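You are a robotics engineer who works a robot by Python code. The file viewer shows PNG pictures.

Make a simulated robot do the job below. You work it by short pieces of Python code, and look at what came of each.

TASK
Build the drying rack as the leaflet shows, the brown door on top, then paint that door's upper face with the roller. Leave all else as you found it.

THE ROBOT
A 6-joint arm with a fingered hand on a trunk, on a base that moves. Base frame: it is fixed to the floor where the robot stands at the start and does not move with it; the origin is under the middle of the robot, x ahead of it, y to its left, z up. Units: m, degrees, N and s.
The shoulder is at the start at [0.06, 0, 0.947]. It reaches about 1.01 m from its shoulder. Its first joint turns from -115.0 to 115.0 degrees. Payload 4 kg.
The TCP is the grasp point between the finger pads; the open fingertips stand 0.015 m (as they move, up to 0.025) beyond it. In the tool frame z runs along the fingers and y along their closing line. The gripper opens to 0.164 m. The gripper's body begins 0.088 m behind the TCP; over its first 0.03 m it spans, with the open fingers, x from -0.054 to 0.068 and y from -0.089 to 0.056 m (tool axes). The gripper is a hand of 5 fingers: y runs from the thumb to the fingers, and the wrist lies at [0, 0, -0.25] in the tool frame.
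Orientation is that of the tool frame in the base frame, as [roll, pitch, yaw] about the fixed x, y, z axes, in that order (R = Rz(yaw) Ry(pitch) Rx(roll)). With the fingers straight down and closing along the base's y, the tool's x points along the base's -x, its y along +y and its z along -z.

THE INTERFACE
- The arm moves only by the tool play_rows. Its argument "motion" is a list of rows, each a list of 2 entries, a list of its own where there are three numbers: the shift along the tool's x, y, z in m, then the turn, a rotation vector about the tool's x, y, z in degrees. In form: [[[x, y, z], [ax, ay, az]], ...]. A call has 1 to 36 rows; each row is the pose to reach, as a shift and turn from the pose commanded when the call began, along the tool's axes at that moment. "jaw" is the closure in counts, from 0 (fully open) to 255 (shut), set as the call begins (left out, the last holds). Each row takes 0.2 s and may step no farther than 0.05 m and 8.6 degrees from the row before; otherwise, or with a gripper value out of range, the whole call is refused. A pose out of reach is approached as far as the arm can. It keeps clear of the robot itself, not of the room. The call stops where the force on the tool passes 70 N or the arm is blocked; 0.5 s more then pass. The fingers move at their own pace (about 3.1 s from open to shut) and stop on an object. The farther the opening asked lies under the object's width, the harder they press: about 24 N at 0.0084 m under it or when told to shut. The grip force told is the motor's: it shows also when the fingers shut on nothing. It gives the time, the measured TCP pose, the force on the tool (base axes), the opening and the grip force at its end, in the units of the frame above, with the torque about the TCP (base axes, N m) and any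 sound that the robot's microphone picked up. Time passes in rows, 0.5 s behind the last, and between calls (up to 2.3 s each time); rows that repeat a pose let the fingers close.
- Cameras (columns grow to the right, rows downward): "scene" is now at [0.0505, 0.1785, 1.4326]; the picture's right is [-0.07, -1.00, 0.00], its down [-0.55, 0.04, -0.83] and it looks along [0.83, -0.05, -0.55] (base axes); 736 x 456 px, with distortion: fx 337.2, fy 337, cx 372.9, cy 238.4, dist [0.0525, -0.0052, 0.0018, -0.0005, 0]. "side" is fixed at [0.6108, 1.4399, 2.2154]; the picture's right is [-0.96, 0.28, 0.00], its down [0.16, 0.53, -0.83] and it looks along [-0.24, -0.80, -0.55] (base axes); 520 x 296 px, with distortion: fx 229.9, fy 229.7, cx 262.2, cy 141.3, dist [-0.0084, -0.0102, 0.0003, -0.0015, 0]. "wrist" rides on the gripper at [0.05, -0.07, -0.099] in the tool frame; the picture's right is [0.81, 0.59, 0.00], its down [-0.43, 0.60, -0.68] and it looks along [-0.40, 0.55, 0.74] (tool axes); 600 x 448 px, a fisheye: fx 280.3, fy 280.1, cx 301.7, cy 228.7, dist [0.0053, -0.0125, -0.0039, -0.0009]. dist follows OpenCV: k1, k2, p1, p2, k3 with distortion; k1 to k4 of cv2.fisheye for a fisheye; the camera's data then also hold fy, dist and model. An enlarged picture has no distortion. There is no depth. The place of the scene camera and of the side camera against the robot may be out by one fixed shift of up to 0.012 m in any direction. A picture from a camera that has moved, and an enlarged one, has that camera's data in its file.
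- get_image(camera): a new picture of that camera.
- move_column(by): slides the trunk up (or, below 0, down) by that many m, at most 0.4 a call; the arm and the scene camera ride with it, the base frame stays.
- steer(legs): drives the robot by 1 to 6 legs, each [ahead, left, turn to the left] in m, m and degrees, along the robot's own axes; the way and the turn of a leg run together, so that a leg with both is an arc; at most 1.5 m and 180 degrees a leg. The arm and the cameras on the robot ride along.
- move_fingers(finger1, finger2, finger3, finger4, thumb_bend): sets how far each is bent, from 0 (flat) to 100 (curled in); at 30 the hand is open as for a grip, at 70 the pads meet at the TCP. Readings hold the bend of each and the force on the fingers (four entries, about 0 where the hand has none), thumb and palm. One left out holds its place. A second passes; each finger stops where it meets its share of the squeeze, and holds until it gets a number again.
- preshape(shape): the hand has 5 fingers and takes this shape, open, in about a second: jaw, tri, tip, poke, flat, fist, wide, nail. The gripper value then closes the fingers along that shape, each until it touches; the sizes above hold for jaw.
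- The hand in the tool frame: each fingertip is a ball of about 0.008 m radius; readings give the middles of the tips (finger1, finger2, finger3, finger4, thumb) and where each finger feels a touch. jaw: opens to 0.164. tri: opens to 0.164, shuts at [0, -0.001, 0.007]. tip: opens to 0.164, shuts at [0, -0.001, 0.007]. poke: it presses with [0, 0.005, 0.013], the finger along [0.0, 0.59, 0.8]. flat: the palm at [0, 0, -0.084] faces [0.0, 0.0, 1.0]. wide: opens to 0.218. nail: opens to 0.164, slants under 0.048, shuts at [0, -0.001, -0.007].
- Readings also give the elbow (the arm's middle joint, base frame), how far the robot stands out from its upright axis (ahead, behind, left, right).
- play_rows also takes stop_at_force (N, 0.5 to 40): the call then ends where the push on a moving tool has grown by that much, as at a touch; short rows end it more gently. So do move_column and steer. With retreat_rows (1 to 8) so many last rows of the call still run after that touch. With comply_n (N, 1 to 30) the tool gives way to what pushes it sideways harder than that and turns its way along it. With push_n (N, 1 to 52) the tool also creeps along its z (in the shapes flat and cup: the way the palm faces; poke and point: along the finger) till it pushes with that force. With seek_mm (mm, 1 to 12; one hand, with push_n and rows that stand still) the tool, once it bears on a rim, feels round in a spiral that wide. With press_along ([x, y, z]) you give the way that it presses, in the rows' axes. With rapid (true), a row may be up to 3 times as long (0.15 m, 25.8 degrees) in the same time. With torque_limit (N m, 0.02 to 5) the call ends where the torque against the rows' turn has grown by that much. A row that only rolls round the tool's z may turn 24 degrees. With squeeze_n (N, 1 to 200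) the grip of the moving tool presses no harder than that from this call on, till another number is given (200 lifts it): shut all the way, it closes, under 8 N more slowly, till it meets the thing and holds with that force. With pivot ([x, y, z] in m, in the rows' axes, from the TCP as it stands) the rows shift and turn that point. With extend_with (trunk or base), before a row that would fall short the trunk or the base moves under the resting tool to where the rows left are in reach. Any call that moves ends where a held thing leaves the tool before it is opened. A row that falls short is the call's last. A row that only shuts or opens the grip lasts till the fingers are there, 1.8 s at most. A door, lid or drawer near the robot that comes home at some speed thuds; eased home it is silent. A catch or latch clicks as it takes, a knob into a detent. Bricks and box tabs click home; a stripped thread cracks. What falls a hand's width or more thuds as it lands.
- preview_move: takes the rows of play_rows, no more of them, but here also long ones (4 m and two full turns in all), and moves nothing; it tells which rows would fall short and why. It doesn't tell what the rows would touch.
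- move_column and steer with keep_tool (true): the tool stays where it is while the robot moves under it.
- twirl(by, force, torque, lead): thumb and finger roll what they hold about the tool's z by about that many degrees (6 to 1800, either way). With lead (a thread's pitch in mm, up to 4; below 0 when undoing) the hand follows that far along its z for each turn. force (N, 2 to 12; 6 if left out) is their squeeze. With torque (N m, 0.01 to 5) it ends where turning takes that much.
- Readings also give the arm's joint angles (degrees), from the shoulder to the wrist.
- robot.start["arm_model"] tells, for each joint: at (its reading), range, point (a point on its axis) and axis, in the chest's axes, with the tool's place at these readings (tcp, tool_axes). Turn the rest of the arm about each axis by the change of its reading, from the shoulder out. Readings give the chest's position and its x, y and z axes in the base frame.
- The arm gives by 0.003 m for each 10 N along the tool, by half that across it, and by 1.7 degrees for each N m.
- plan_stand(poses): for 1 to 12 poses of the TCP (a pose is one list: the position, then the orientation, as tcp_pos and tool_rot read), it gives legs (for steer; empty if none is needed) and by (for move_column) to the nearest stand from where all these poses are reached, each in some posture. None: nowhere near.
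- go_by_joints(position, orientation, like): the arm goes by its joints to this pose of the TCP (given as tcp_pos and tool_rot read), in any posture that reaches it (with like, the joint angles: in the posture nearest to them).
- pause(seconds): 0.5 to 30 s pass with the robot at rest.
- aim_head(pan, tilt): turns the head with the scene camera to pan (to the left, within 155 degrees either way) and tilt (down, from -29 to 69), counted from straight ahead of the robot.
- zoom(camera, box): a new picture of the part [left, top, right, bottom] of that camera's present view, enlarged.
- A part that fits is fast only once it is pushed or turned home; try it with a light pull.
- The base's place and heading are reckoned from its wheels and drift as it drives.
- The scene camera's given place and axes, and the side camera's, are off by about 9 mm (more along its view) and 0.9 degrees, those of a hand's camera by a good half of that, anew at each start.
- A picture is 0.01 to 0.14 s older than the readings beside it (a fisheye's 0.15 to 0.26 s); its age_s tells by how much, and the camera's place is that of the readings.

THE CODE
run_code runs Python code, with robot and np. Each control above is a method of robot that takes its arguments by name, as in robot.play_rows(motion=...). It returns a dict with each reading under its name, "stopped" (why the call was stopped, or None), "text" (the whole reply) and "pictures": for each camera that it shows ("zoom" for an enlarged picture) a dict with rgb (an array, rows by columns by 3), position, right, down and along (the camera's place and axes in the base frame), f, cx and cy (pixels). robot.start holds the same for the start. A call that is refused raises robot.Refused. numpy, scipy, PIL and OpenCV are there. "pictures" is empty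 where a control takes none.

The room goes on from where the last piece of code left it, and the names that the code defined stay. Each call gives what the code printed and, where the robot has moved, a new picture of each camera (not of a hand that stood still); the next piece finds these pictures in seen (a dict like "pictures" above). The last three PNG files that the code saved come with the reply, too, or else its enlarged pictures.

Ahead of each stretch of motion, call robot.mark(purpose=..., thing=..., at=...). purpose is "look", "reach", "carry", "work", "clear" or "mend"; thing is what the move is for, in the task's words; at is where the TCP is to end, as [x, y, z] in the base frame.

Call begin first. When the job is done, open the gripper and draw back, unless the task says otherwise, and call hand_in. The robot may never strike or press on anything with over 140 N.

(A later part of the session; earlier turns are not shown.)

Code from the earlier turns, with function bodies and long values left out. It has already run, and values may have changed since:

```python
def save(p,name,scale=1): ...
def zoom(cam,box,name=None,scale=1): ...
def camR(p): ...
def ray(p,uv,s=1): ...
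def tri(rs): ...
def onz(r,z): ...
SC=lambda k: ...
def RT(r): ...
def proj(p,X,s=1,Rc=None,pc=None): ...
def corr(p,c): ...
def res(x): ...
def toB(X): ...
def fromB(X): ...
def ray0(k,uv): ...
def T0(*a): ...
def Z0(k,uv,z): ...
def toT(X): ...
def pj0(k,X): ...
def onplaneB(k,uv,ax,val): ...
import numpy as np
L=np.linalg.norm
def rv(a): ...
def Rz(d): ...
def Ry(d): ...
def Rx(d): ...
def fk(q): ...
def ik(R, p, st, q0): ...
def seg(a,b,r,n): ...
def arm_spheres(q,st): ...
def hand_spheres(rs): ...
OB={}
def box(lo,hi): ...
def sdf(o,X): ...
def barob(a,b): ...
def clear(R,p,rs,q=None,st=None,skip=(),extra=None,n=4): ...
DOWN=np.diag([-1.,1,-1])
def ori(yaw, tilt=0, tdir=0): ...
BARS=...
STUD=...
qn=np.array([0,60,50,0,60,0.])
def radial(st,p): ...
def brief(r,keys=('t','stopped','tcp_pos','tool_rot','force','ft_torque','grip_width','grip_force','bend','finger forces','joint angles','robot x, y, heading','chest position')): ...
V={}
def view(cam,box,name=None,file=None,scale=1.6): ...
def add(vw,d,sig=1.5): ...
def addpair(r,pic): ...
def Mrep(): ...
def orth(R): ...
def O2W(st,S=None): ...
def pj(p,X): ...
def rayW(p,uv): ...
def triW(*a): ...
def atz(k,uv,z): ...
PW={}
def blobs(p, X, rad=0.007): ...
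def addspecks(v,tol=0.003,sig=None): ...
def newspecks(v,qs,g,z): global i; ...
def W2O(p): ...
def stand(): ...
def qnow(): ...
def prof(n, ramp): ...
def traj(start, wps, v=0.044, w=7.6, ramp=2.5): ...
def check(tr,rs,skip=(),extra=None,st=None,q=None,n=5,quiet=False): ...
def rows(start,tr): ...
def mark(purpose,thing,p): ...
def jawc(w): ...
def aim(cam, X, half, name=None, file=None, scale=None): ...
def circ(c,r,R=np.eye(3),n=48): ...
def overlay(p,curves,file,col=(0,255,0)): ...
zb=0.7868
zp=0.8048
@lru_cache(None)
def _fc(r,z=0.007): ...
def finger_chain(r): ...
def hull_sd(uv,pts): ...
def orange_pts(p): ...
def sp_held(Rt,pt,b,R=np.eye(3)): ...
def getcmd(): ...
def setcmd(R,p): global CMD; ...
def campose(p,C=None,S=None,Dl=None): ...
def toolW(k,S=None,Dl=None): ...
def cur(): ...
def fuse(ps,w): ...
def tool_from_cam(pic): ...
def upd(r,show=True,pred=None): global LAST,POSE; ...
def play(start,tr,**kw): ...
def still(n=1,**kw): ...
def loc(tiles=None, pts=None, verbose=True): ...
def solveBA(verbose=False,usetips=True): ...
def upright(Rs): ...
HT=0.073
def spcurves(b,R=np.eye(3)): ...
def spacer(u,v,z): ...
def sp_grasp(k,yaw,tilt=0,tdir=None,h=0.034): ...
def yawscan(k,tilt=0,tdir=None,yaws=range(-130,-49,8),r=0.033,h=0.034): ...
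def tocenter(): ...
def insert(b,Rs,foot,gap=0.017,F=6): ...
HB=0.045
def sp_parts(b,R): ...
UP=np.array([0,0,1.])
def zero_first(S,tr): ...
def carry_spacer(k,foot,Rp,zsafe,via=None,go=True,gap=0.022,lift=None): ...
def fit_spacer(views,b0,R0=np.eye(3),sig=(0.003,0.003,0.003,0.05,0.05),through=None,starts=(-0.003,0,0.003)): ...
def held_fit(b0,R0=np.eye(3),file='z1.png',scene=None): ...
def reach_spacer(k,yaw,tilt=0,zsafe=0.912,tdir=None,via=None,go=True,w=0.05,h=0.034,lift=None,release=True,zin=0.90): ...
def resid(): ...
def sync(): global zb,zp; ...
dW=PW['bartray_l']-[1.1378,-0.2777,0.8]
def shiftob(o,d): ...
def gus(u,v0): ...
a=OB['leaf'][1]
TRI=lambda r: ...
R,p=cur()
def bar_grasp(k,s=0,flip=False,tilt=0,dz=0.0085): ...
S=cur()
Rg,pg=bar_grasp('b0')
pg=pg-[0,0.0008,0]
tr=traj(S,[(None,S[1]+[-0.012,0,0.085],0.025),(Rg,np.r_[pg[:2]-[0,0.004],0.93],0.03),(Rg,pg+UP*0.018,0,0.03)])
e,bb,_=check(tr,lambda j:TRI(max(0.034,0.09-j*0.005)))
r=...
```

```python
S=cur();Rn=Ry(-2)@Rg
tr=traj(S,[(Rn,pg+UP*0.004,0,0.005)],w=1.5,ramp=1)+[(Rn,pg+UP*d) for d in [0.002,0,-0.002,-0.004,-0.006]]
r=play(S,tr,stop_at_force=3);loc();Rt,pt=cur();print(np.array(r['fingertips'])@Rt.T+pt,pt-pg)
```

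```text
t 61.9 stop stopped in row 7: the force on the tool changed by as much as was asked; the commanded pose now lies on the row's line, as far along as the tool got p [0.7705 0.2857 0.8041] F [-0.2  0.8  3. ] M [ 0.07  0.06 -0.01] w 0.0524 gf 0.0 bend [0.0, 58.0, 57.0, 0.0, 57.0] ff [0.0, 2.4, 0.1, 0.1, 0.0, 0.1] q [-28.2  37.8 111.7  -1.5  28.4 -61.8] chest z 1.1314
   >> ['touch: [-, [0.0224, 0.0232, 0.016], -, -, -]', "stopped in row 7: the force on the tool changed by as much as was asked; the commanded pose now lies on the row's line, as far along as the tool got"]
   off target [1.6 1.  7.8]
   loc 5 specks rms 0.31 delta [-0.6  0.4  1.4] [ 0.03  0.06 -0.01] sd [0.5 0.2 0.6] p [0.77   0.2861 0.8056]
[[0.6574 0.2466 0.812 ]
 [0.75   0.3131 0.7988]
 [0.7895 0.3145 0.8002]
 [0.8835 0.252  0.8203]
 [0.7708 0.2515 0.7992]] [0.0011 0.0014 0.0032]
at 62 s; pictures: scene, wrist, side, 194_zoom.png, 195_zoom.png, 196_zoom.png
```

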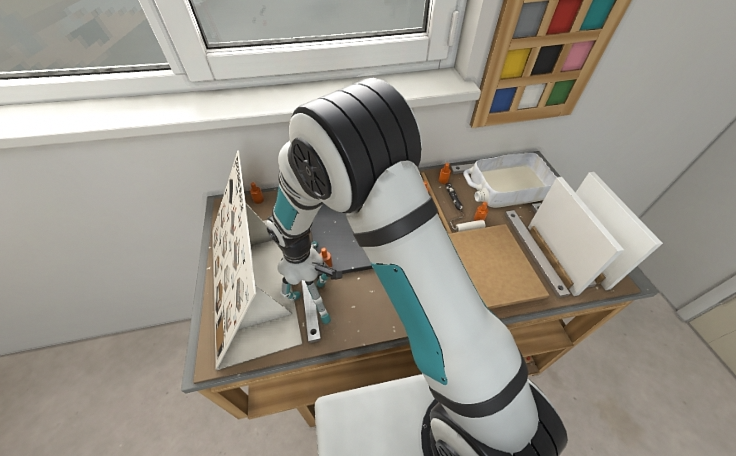

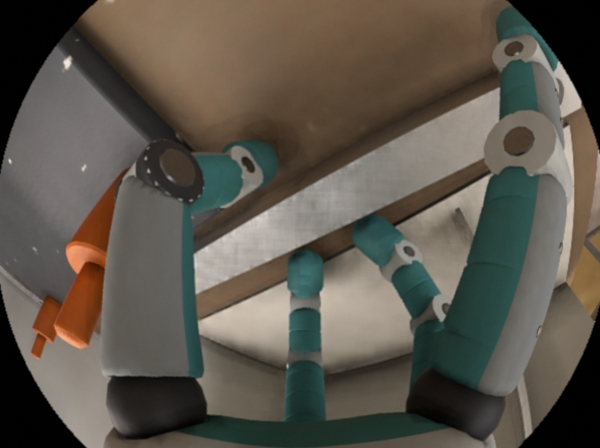

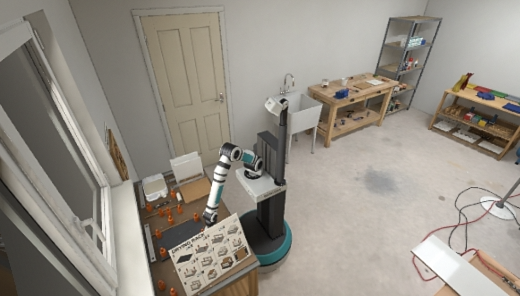

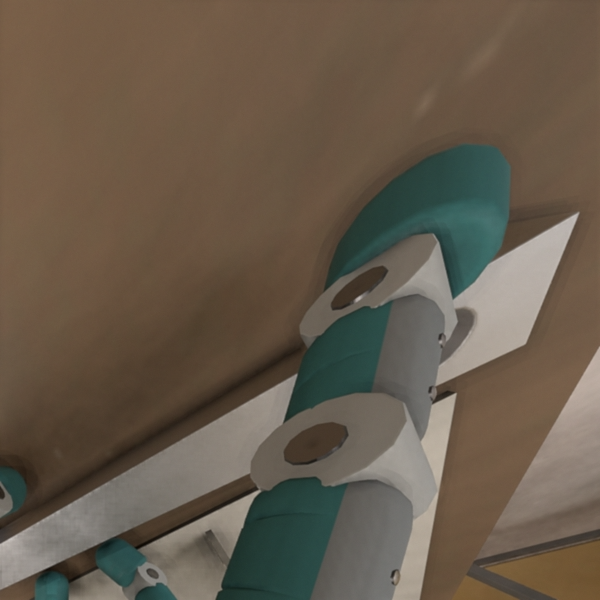

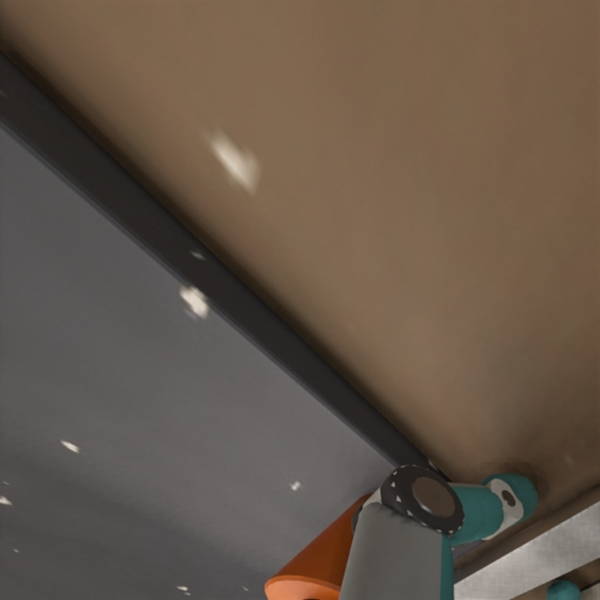

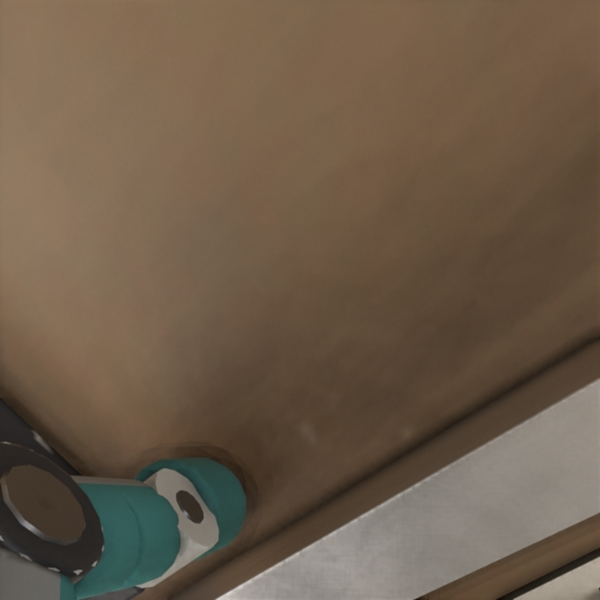

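```python
S=cur();r=play(S,[(S[0],S[1]+UP*0.0005)],jaw=255,squeeze_n=200);print(np.array(r['fingertips']))
aim('scene',pg,0.25,None,'z1.png')
```

```text
t 63.4 stop None p [0.7703 0.2852 0.8043] F [-1.3 -1.  -0.4] M [ 0.02 -0.01  0.02] w 0.0295 gf 24.1 bend [9.0, 65.0, 64.0, 9.0, 63.0] ff [0.0, 8.7, 10.1, 0.0, 19.3, 0.0] q [-28.3  37.9 111.8  -1.8  28.3 -61.6] chest z 1.1313
   read-pred [-0.1 -1.4 -0.4] [-0.07  0.03  0.02]
   >> ['touch: [-, [0.0111, 0.0122, 0.0051], [-0.01, 0.0118, 0.0056], -, [-0.0001, -0.0167, 0.0066]]']
   off target [-0.  -0.6 -0.7]
[[ 0.1087 -0.0353 -0.0071]
 [ 0.0109  0.0177  0.0054]
 [-0.0103  0.0184  0.0054]
 [-0.1087 -0.0361 -0.007 ]
 [ 0.0001 -0.022   0.0062]]
at 63 s; pictures: scene, wrist, side, z1.png
```

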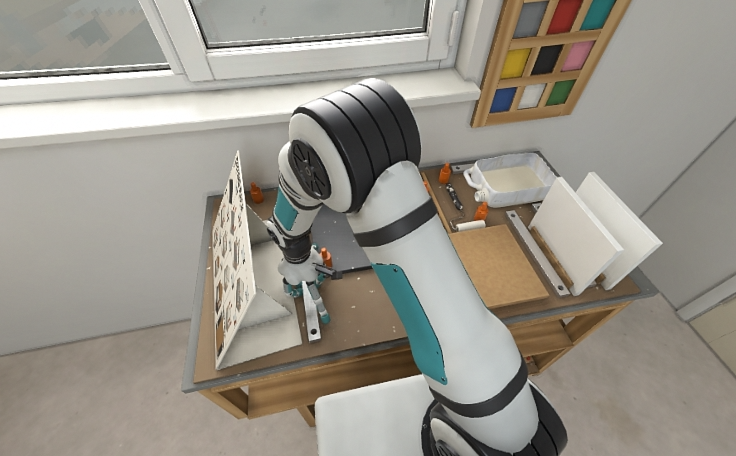

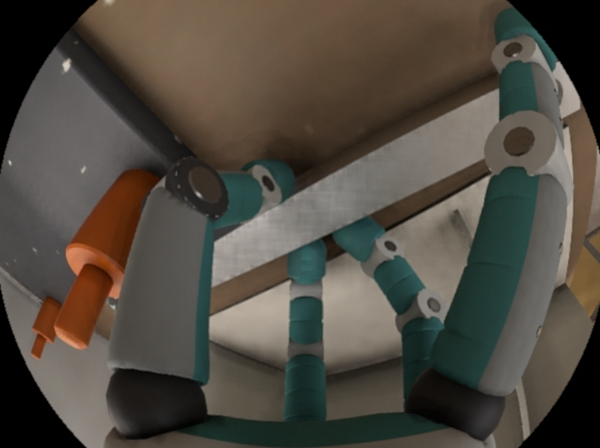

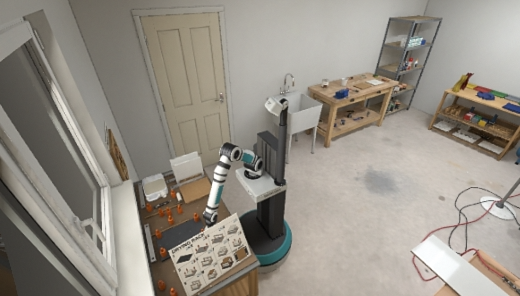

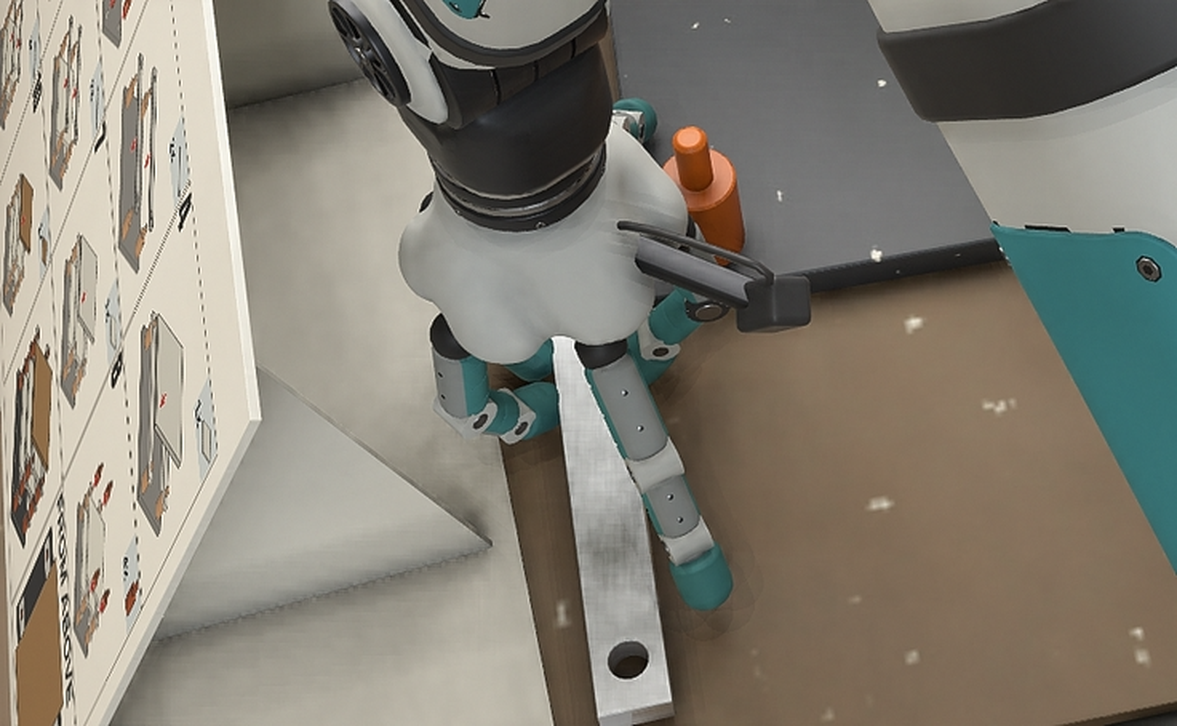

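```python
def bar_frame(a,b,roll=0):
    a=np.array(a);b=np.array(b);x=(b-a)/L(b-a);y=np.cross(UP,x);y/=L(y);return np.array([x,y,np.cross(x,y)]).T@Rx(roll),(a+b)/2
def rel(T,B): return T[0].T@B[0],T[0].T@(B[1]-T[1])
def mul(T,B): return T[0]@B[0],T[0]@B[1]+T[1]
def inv(T): return T[0].T,-T[0].T@T[1]
def bar_held(HBAR): return np.array([np.r_[HBAR[0]@[x,y,-0.007]+HBAR[1],0.0075] for x in np.linspace(-0.143,0.143,27) for y in(-0.007,0.007)])
def barcurves(B):
    R,c=B;f=lambda q:np.array(q)@R.T+c;h,w=0.15,0.014
    ln=lambda a,b:f(np.linspace(a,b,12))
    return [ln([-h,w,0],[h,w,0]),ln([-h,-w,0],[h,-w,0]),ln([-h,w,0],[-h,-w,0]),ln([h,w,0],[h,-w,0]),circ(c+R[:,0]*0.13,0.0082,R),circ(c-R[:,0]*0.13,0.0082,R),ln([-h,w,-0.014],[h,w,-0.014]),ln([-h,-w,-0.014],[h,-w,-0.014])]
def pincurves(side,z): return [circ(np.r_[STUD[k+side],z],0.0048) for k in 'nf']+[circ(np.r_[STUD[k+side],z-0.0022],0.007) for k in 'nf']+[circ(np.r_[STUD[k+side],z-HT+HB-0.0015],0.016) for k in 'nf']
S=cur();HBAR=rel(S,bar_frame(*BARS['b0']));OB.pop('b0')
def bar_target(side,ztop): return bar_frame(np.r_[STUD['n'+side],ztop],np.r_[STUD['f'+side],ztop])
Th=mul(bar_target('l',zp+HT+0.012+0.014),inv(HBAR))
tr=traj(S,[(None,np.r_[S[1][:2],Th[1][2]+0.012],0.025,0.03),(Th[0],Th[1]+UP*0.008,0.03,0.035),(Th[0],Th[1],0,0.02)])
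e,bb,_=check(tr[1:],TRI(0.022),extra=bar_held(HBAR),skip=('bench',))
if e<0.5 and bb[0][0]>0.002:
    mark('carry','bar',Th[1]-UP*0.04)
    r=play(S,tr);loc();B=mul(cur(),HBAR)
    ps=aim('scene',[0.95,0.227,0.89],0.25,'sb');overlay(ps,barcurves(B)+pincurves('l',zp+HT),'z1.png')
    pd=aim('side',[1.0,0.227,0.89],0.2,'db');overlay(pd,barcurves(B)+pincurves('l',zp+HT),'z2.png')
    pw=view('wrist',None,'wb',None,2);overlay(pw,barcurves(B)+pincurves('l',zp+HT),'z3.png')
```

```text
12 rows; ik err 0.0 qmin [-28.  26.  80.  -1.  30. -74.] qmax [-16.  45. 113.  -0.  54. -62.] dq 6.0 
   [(0.0111, 'nl1', 'held', 11), (0.0115, 'fl1', 'held', 11), (0.0145, 'plate', 'held', 0), (0.0207, 'leaf', 'f2', 0), (0.0934, 'wall', 'held', 11)]
t 66.5 stop None p [0.9507 0.2299 0.9083] F [ 0.6 -0.2 -0.7] M [-0.01 -0.02  0.  ] w 0.0291 gf 24.3 bend [27.0, 66.0, 65.0, 16.0, 63.0] ff [0.1, 13.0, 13.2, 0.0, 26.3, 0.0] q [-16.2  44.3  79.9  -0.9  53.5 -73.8] chest z 1.131
   read-pred [0.4 1.2 2.4] [-0.42 -0.17  0.15]
   >> ['touch: [-, [0.0106, 0.0106, 0.0054], [-0.01, 0.0109, 0.0052], -, [0.0004, -0.0169, 0.0054]]']
   off target [0.3 0.6 0.6]
   loc 10 specks rms 0.52 delta [-0.6  0.5  0.7] [-0.07 -0.03  0.11] sd [0.2 0.3 0.2] p [0.9501 0.2305 0.909 ]
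at 67 s; pictures: scene, wrist, side, z1.png, z2.png, z3.png
```

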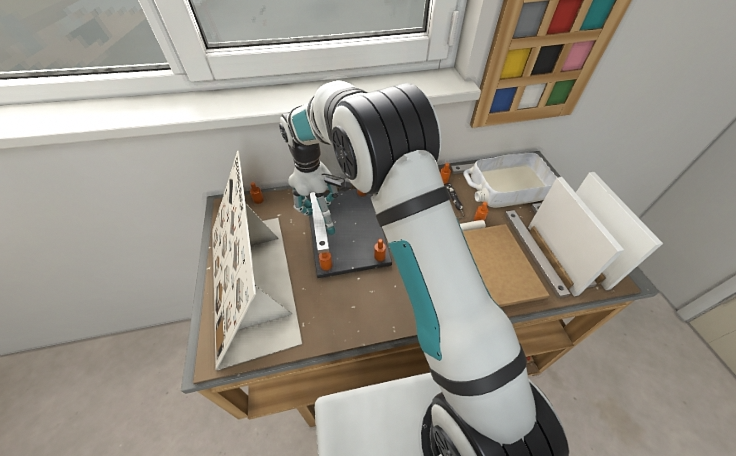

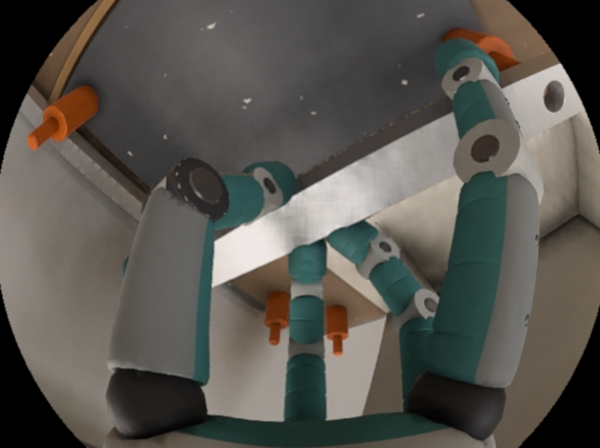

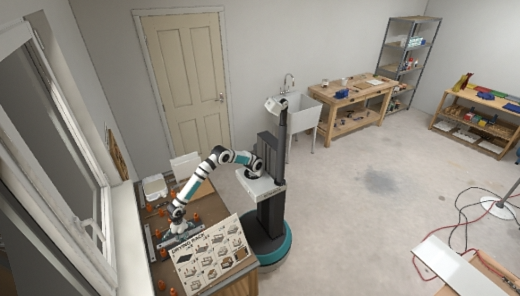

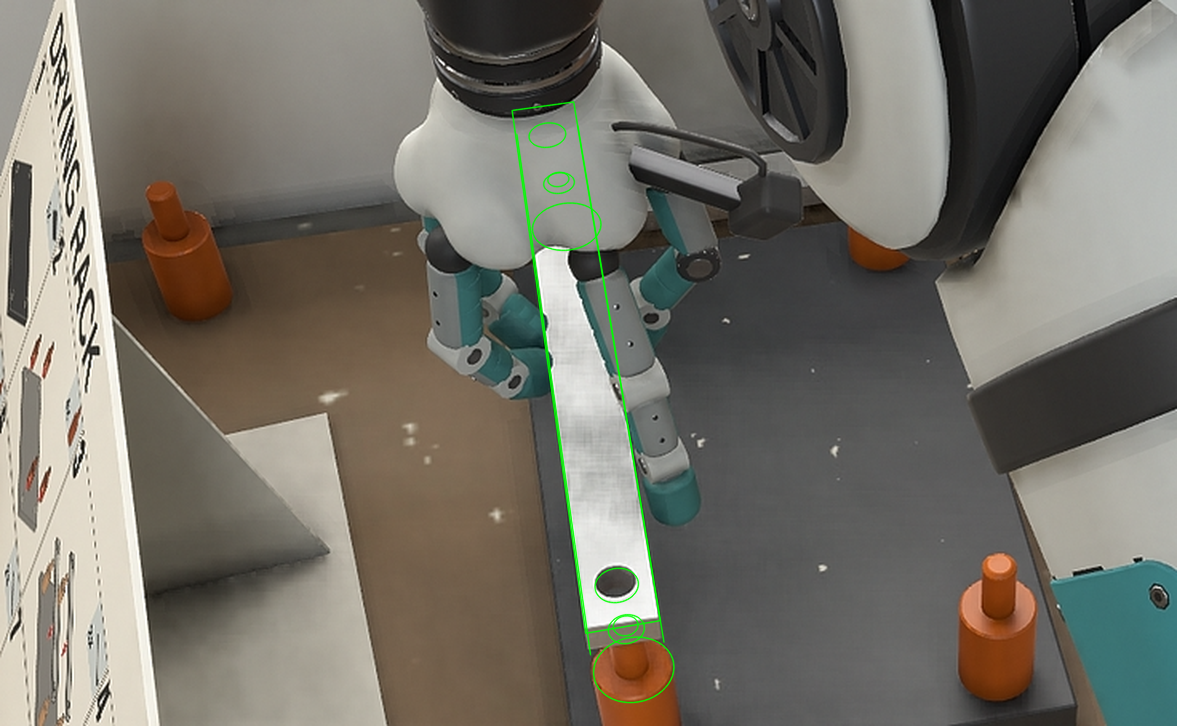

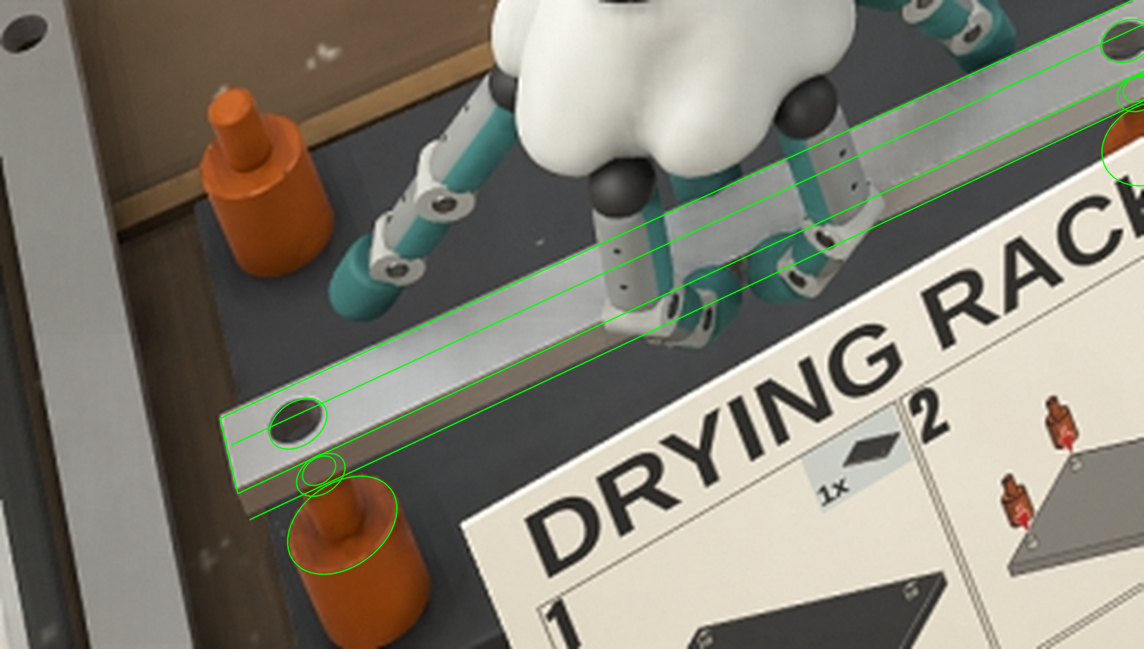

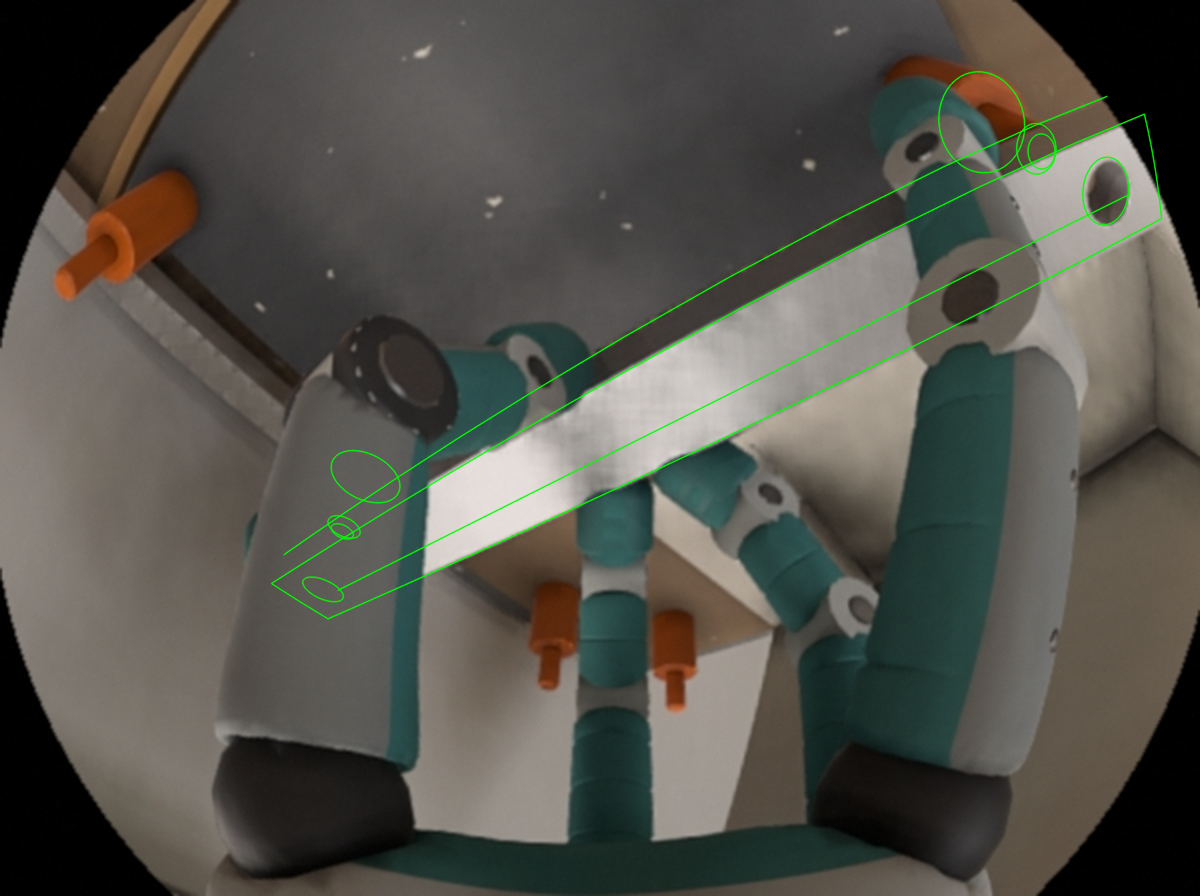

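```python
def lower_bar(B,side,zsh,F=7,off=(0,0),gap=0.006):
    S=cur();H=rel(S,B);Bt=bar_target(side,zsh+0.014);T=mul((Bt[0],Bt[1]+np.r_[off,0]),inv(H));h=HT-HB+gap
    tr=traj(S,[(T[0],T[1]+UP*h,0,0.005)],w=1.2,ramp=1)+[(T[0],T[1]+UP*d) for d in np.r_[np.arange(h-0.004,0.002,-0.0048),0,-0.002,-0.004]]
    r=play(S,tr,stop_at_force=F);loc();print('   above seat',((cur()[1]-T[1])*1000).round(1));return mul(cur(),H)
def show_bar(B,side,zsh):
    c=np.r_[(STUD['n'+side]+STUD['f'+side])/2,zsh+0.03];cv=barcurves(B)[:6]+pincurves(side,zsh-HB+HT)
    overlay(aim('scene',c,0.25,'sb'),cv,'z1.png');overlay(aim('side',c,0.22,'db'),cv,'z2.png');overlay(view('wrist',None,'wb',None,2),cv,'z3.png')
B=(B[0],B[1]+[0.0004,0.0003,0.0007])
B=lower_bar(B,'l',zp+HB);show_bar(B,'l',zp+HB)
```

```text
t 69.8 stop stopped in row 12: the force on the tool changed by as much as was asked; the commanded pose now lies on the row's line, as far along as the tool got p [0.951  0.2294 0.8673] F [-0.2  0.3  1.5] M [0.03 0.03 0.02] w 0.0301 gf 23.5 bend [27.0, 65.0, 65.0, 16.0, 63.0] ff [0.1, 13.8, 14.7, 0.0, 27.7, 0.0] q [-16.   47.8  80.2  -0.6  49.5 -73.8] chest z 1.1309
   >> ['touch: [-, [0.0124, 0.0105, 0.0061], [-0.0108, 0.0111, 0.005], -, [-0.0002, -0.0175, 0.0058]]', "stopped in row 12: the force on the tool changed by as much as was asked; the commanded pose now lies on the row's line, as far along as the tool got"]
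   off target [1.2 0.2 3.6]
   loc 9 specks rms 0.52 delta [-1.   0.4  0.5] [-0.01  0.03  0.02] sd [0.1 0.2 0.2] p [0.95   0.2298 0.8678]
   above seat [0.2 0.7 0.1]
at 70 s; pictures: scene, wrist, side, z1.png, z2.png, z3.png
```

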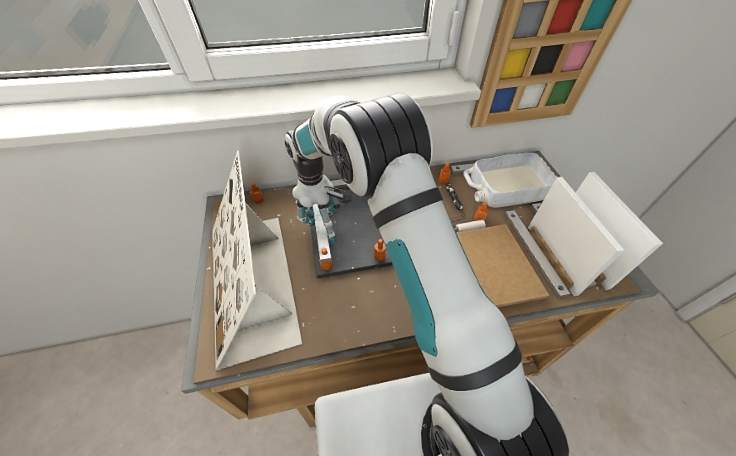

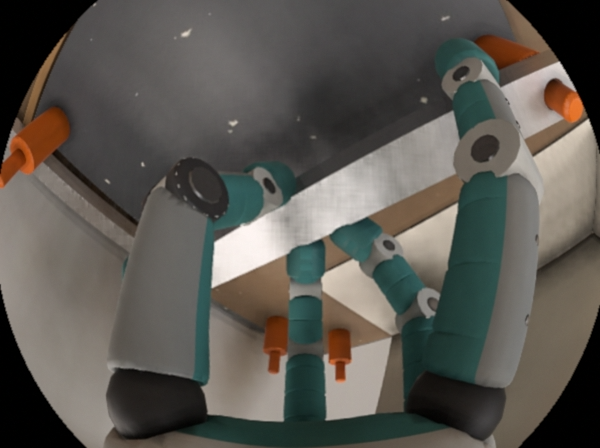

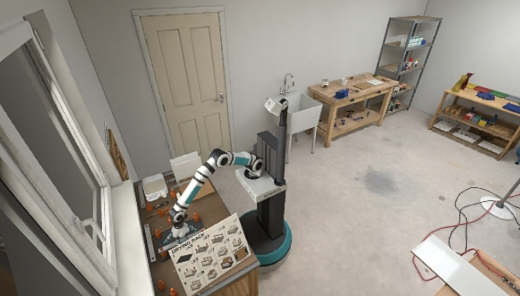

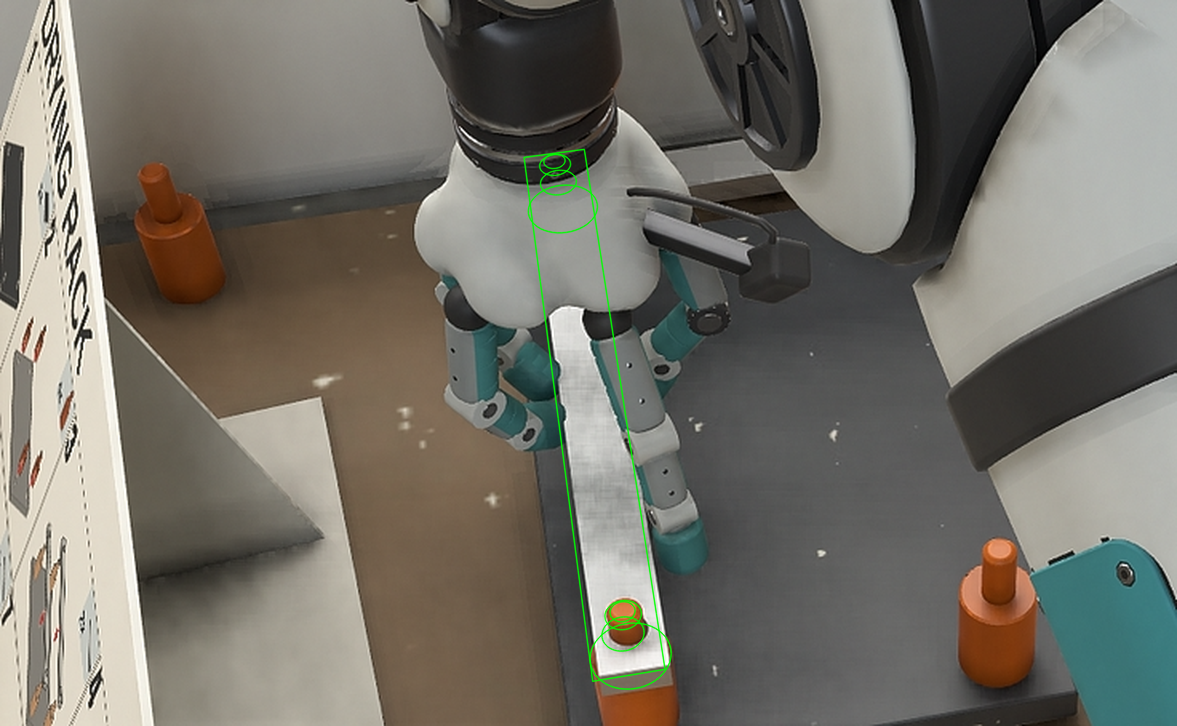

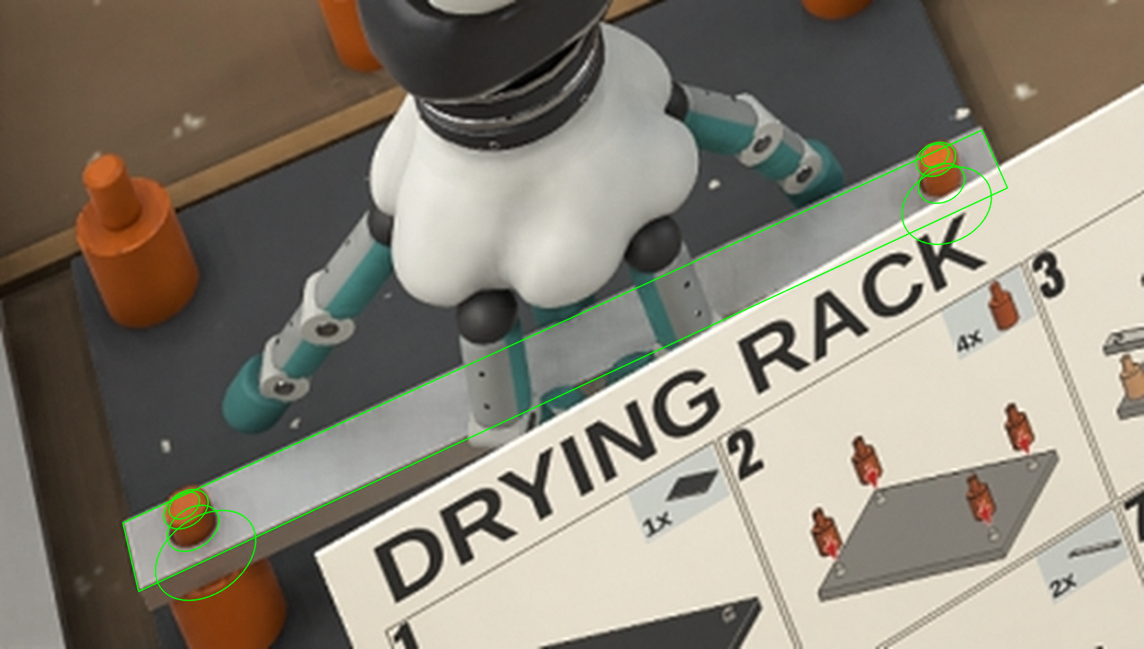

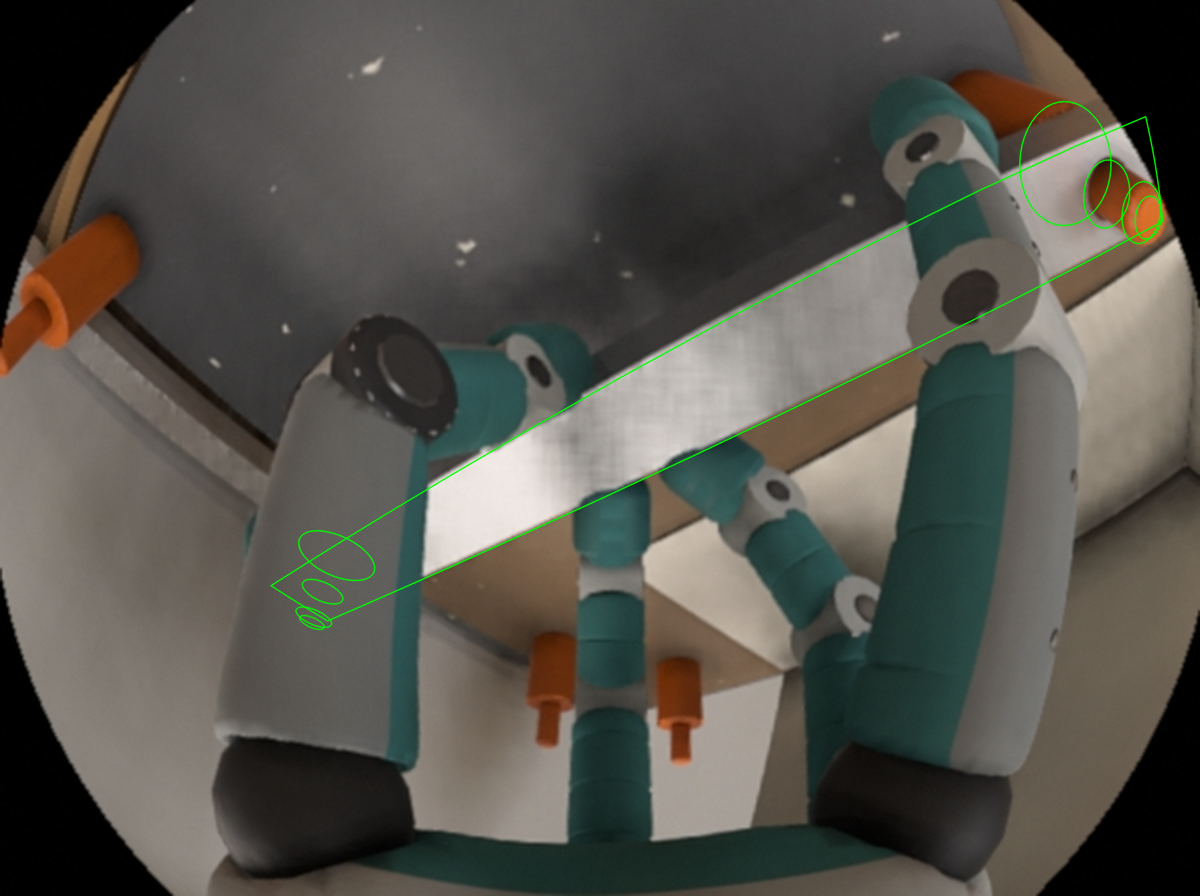

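```python
OB['bl1']=barob(np.r_[STUD['nl'],zp+HB+0.014],np.r_[STUD['fl'],zp+HB+0.014])
_hs=hand_spheres
def finger_chain(r):
    r=round(float(r),3);c=list(_fc(r,0.007 if r<=0.09 else round(0.007-(r-0.09)*0.62,4)));c[3]=c[3]+[0,0.001];return c
def bar_grasp(k,s=0,flip=False,tilt=0,lean=0,dz=0.0092):
    a,b=map(np.array,BARS[k]);x=(b-a)/L(b-a);c=(a+b)/2+x*s
    yaw=np.degrees(np.arctan2(x[1],x[0]))+(180 if flip else 0)
    R=Rz(yaw)@DOWN@Ry(lean)@Rx(tilt);return R,c+UP*(dz-0.014)-R@[0,-0.0023,0.0058]
for s in [-0.065,-0.075,-0.09]:
  for tilt in [-14,-16]:
    for lean in [0,4]:
        Rg,pg=bar_grasp('b2',s,True,tilt,lean,0.007);q,e=ik(Rg,pg,stand(),qn)
        print(s,tilt,lean,pg,Rg[:,2].round(2),round(e,1),q.round(0),clear(Rg,pg,TRI(0.034),q,stand(),n=6))
```

```text
-0.065 -14 0 [1.1441 0.0184 0.8082] [ 0.24 -0.   -0.97] 0.0 [ 3. 82. 27.  1. 57. -2.] [(-0.0034, 'plate', 't1'), (-0.003, 'bench', 't5'), (-0.003, 'stick1', 't5'), (-0.0012, 'wall', 'f2'), (0.0067, 'b2', 't3'), (0.0068, 'fr1', 'f1')]
-0.065 -14 4 [1.1441 0.018  0.8082] [ 0.24  0.06 -0.97] 0.0 [ 4. 83. 26.  5. 58. -5.] [(-0.0037, 'stick1', 't5'), (-0.003, 'bench', 't5'), (-0.0012, 'wall', 'f2'), (0.0038, 'plate', 't1'), (0.0067, 'b2', 't3'), (0.0073, 'fr1', 'f1')]
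-0.065 -16 0 [1.1439 0.0184 0.8082] [ 0.28 -0.   -0.96] 0.0 [ 3. 78. 34.  1. 52. -2.] [(-0.0045, 'plate', 't1'), (-0.0041, 'bench', 't5'), (-0.003, 'stick1', 't5'), (0.0006, 'wall', 'f2'), (0.0049, 'fr1', 'f1'), (0.0065, 'b2', 't2')]
-0.065 -16 4 [1.1439 0.018  0.8082] [ 0.28  0.06 -0.96] 0.0 [ 4. 78. 34.  6. 52. -6.] [(-0.004, 'bench', 't5'), (-0.0037, 'stick1', 't5'), (0.0007, 'wall', 'f2'), (0.0025, 'plate', 't1'), (0.0055, 'fr1', 'f1'), (0.0065, 'b2', 't3')]
-0.075 -14 0 [1.144  0.0085 0.8086] [ 0.24 -0.   -0.97] 0.0 [ 3. 82. 26.  1. 58. -3.] [(-0.0031, 'plate', 't1'), (-0.0026, 'bench', 't5'), (-0.0011, 'wall', 'f2'), (0.0042, 'fr1', 'f1'), (0.0067, 'b2', 't3'), (0.007, 'stick1', 't5')]
-0.075 -14 4 [1.144  0.008  0.8086] [ 0.24  0.06 -0.97] 0.0 [ 5. 83. 25.  6. 59. -6.] [(-0.0026, 'bench', 't5'), (-0.0011, 'wall', 'f2'), (0.004, 'fr1', 'f1'), (0.0041, 'plate', 't1'), (0.0063, 'stick1', 't5'), (0.0067, 'b2', 't3')]
-0.075 -16 0 [1.1438 0.0085 0.8086] [ 0.28 -0.   -0.96] 0.0 [ 3. 78. 34.  1. 52. -3.] [(-0.0043, 'plate', 't1'), (-0.0037, 'bench', 't5'), (0.0007, 'wall', 'f2'), (0.0022, 'fr1', 'f1'), (0.0065, 'b2', 't2'), (0.0067, 'stick1', 'f5')]
-0.075 -16 4 [1.1437 0.008  0.8086] [ 0.28  0.06 -0.96] 0.0 [ 5. 79. 33.  6. 53. -7.] [(-0.0036, 'bench', 't5'), (0.0008, 'wall', 'f2'), (0.0021, 'fr1', 'f1'), (0.0028, 'plate', 't1'), (0.0063, 'stick1', 't5'), (0.0065, 'b2', 't3')]
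-0.09 -14 0 [ 1.1438 -0.0065  0.8092] [ 0.24 -0.   -0.97] 0.0 [ 4. 83. 25.  1. 58. -4.] [(-0.0027, 'plate', 't1'), (-0.002, 'bench', 't5'), (-0.0009, 'wall', 'f2'), (0.0032, 'fr1', 'f1'), (0.0067, 'b2', 't3'), (0.0113, 'sill', 'body')]
-0.09 -14 4 [ 1.1438 -0.007   0.8092] [ 0.24  0.06 -0.97] 0.0 [ 6. 84. 23.  6. 60. -7.] [(-0.002, 'bench', 't5'), (-0.0008, 'wall', 'f2'), (0.0033, 'fr1', 'f1'), (0.0047, 'plate', 't1'), (0.0067, 'b2', 't3'), (0.0111, 'sill', 'arm')]
-0.09 -16 0 [ 1.1435 -0.0065  0.8093] [ 0.28 -0.   -0.96] 0.0 [ 5. 78. 33.  1. 52. -5.] [(-0.0039, 'plate', 't1'), (-0.003, 'bench', 't5'), (0.001, 'wall', 'f2'), (0.0016, 'fr1', 'f1'), (0.0065, 'b2', 't2'), (0.019, 'sill', 'body')]
-0.09 -16 4 [ 1.1435 -0.007   0.8092] [ 0.28  0.06 -0.96] 0.0 [ 6. 79. 32.  7. 53. -8.] [(-0.003, 'bench', 't5'), (0.001, 'wall', 'f2'), (0.0021, 'fr1', 'f1'), (0.0034, 'plate', 't1'), (0.0065, 'b2', 't3'), (0.0194, 'sill', 'body')]
at 70 s; pictures: none, as the robot has not moved
```

```python
print(triW(('s_sill',(905,100)),('d_tray',(168,268))),triW(('s_sill',(953,122)),('d_tray',(289,210))))
print('plate far',atz('s1_plate',(648,137),zp),atz('s1_plate',(249,193),zp),'near',atz('s1_plate',(787,606),zp),atz('s1_plate',(315,693),zp))
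ln=lambda u,z,v0=-0.6,v1=0.55:np.linspace([u,v0,z],[u,v1,z],60)
p=aim('scene',[1.17,0.38,0.79],0.15);overlay(p,[ln(1.17,zb),ln(1.2,zb-0.006)],'z1.png')
p=aim('side',[1.17,-0.35,0.9],0.3);overlay(p,[ln(1.17,zb),ln(1.2,zb-0.006),ln(1.14,1.079),ln(1.2,1.079),ln(1.2,0)],'z2.png')
overlay(V['wA_tray'],[ln(1.17,zb),ln(1.2,zb-0.006),ln(1.2,0.93,-0.6,-0.29),ln(1.178,0.93,-0.6,-0.29)]+barcurves(bar_frame(*BARS['b2'])),'z3.png')
```

```text
(array([ 1.2001, -0.2582,  1.0798]), array([0.0008, 0.0008])) (array([ 1.1402, -0.2807,  1.0753]), array([0.0011, 0.0011]))
plate far [1.1024 0.0481 0.8049] [1.1026 0.2568 0.8049] near [0.7978 0.0472 0.8049] [0.7947 0.2547 0.8049]
at 70 s; pictures: z1.png, z2.png, z3.png
```

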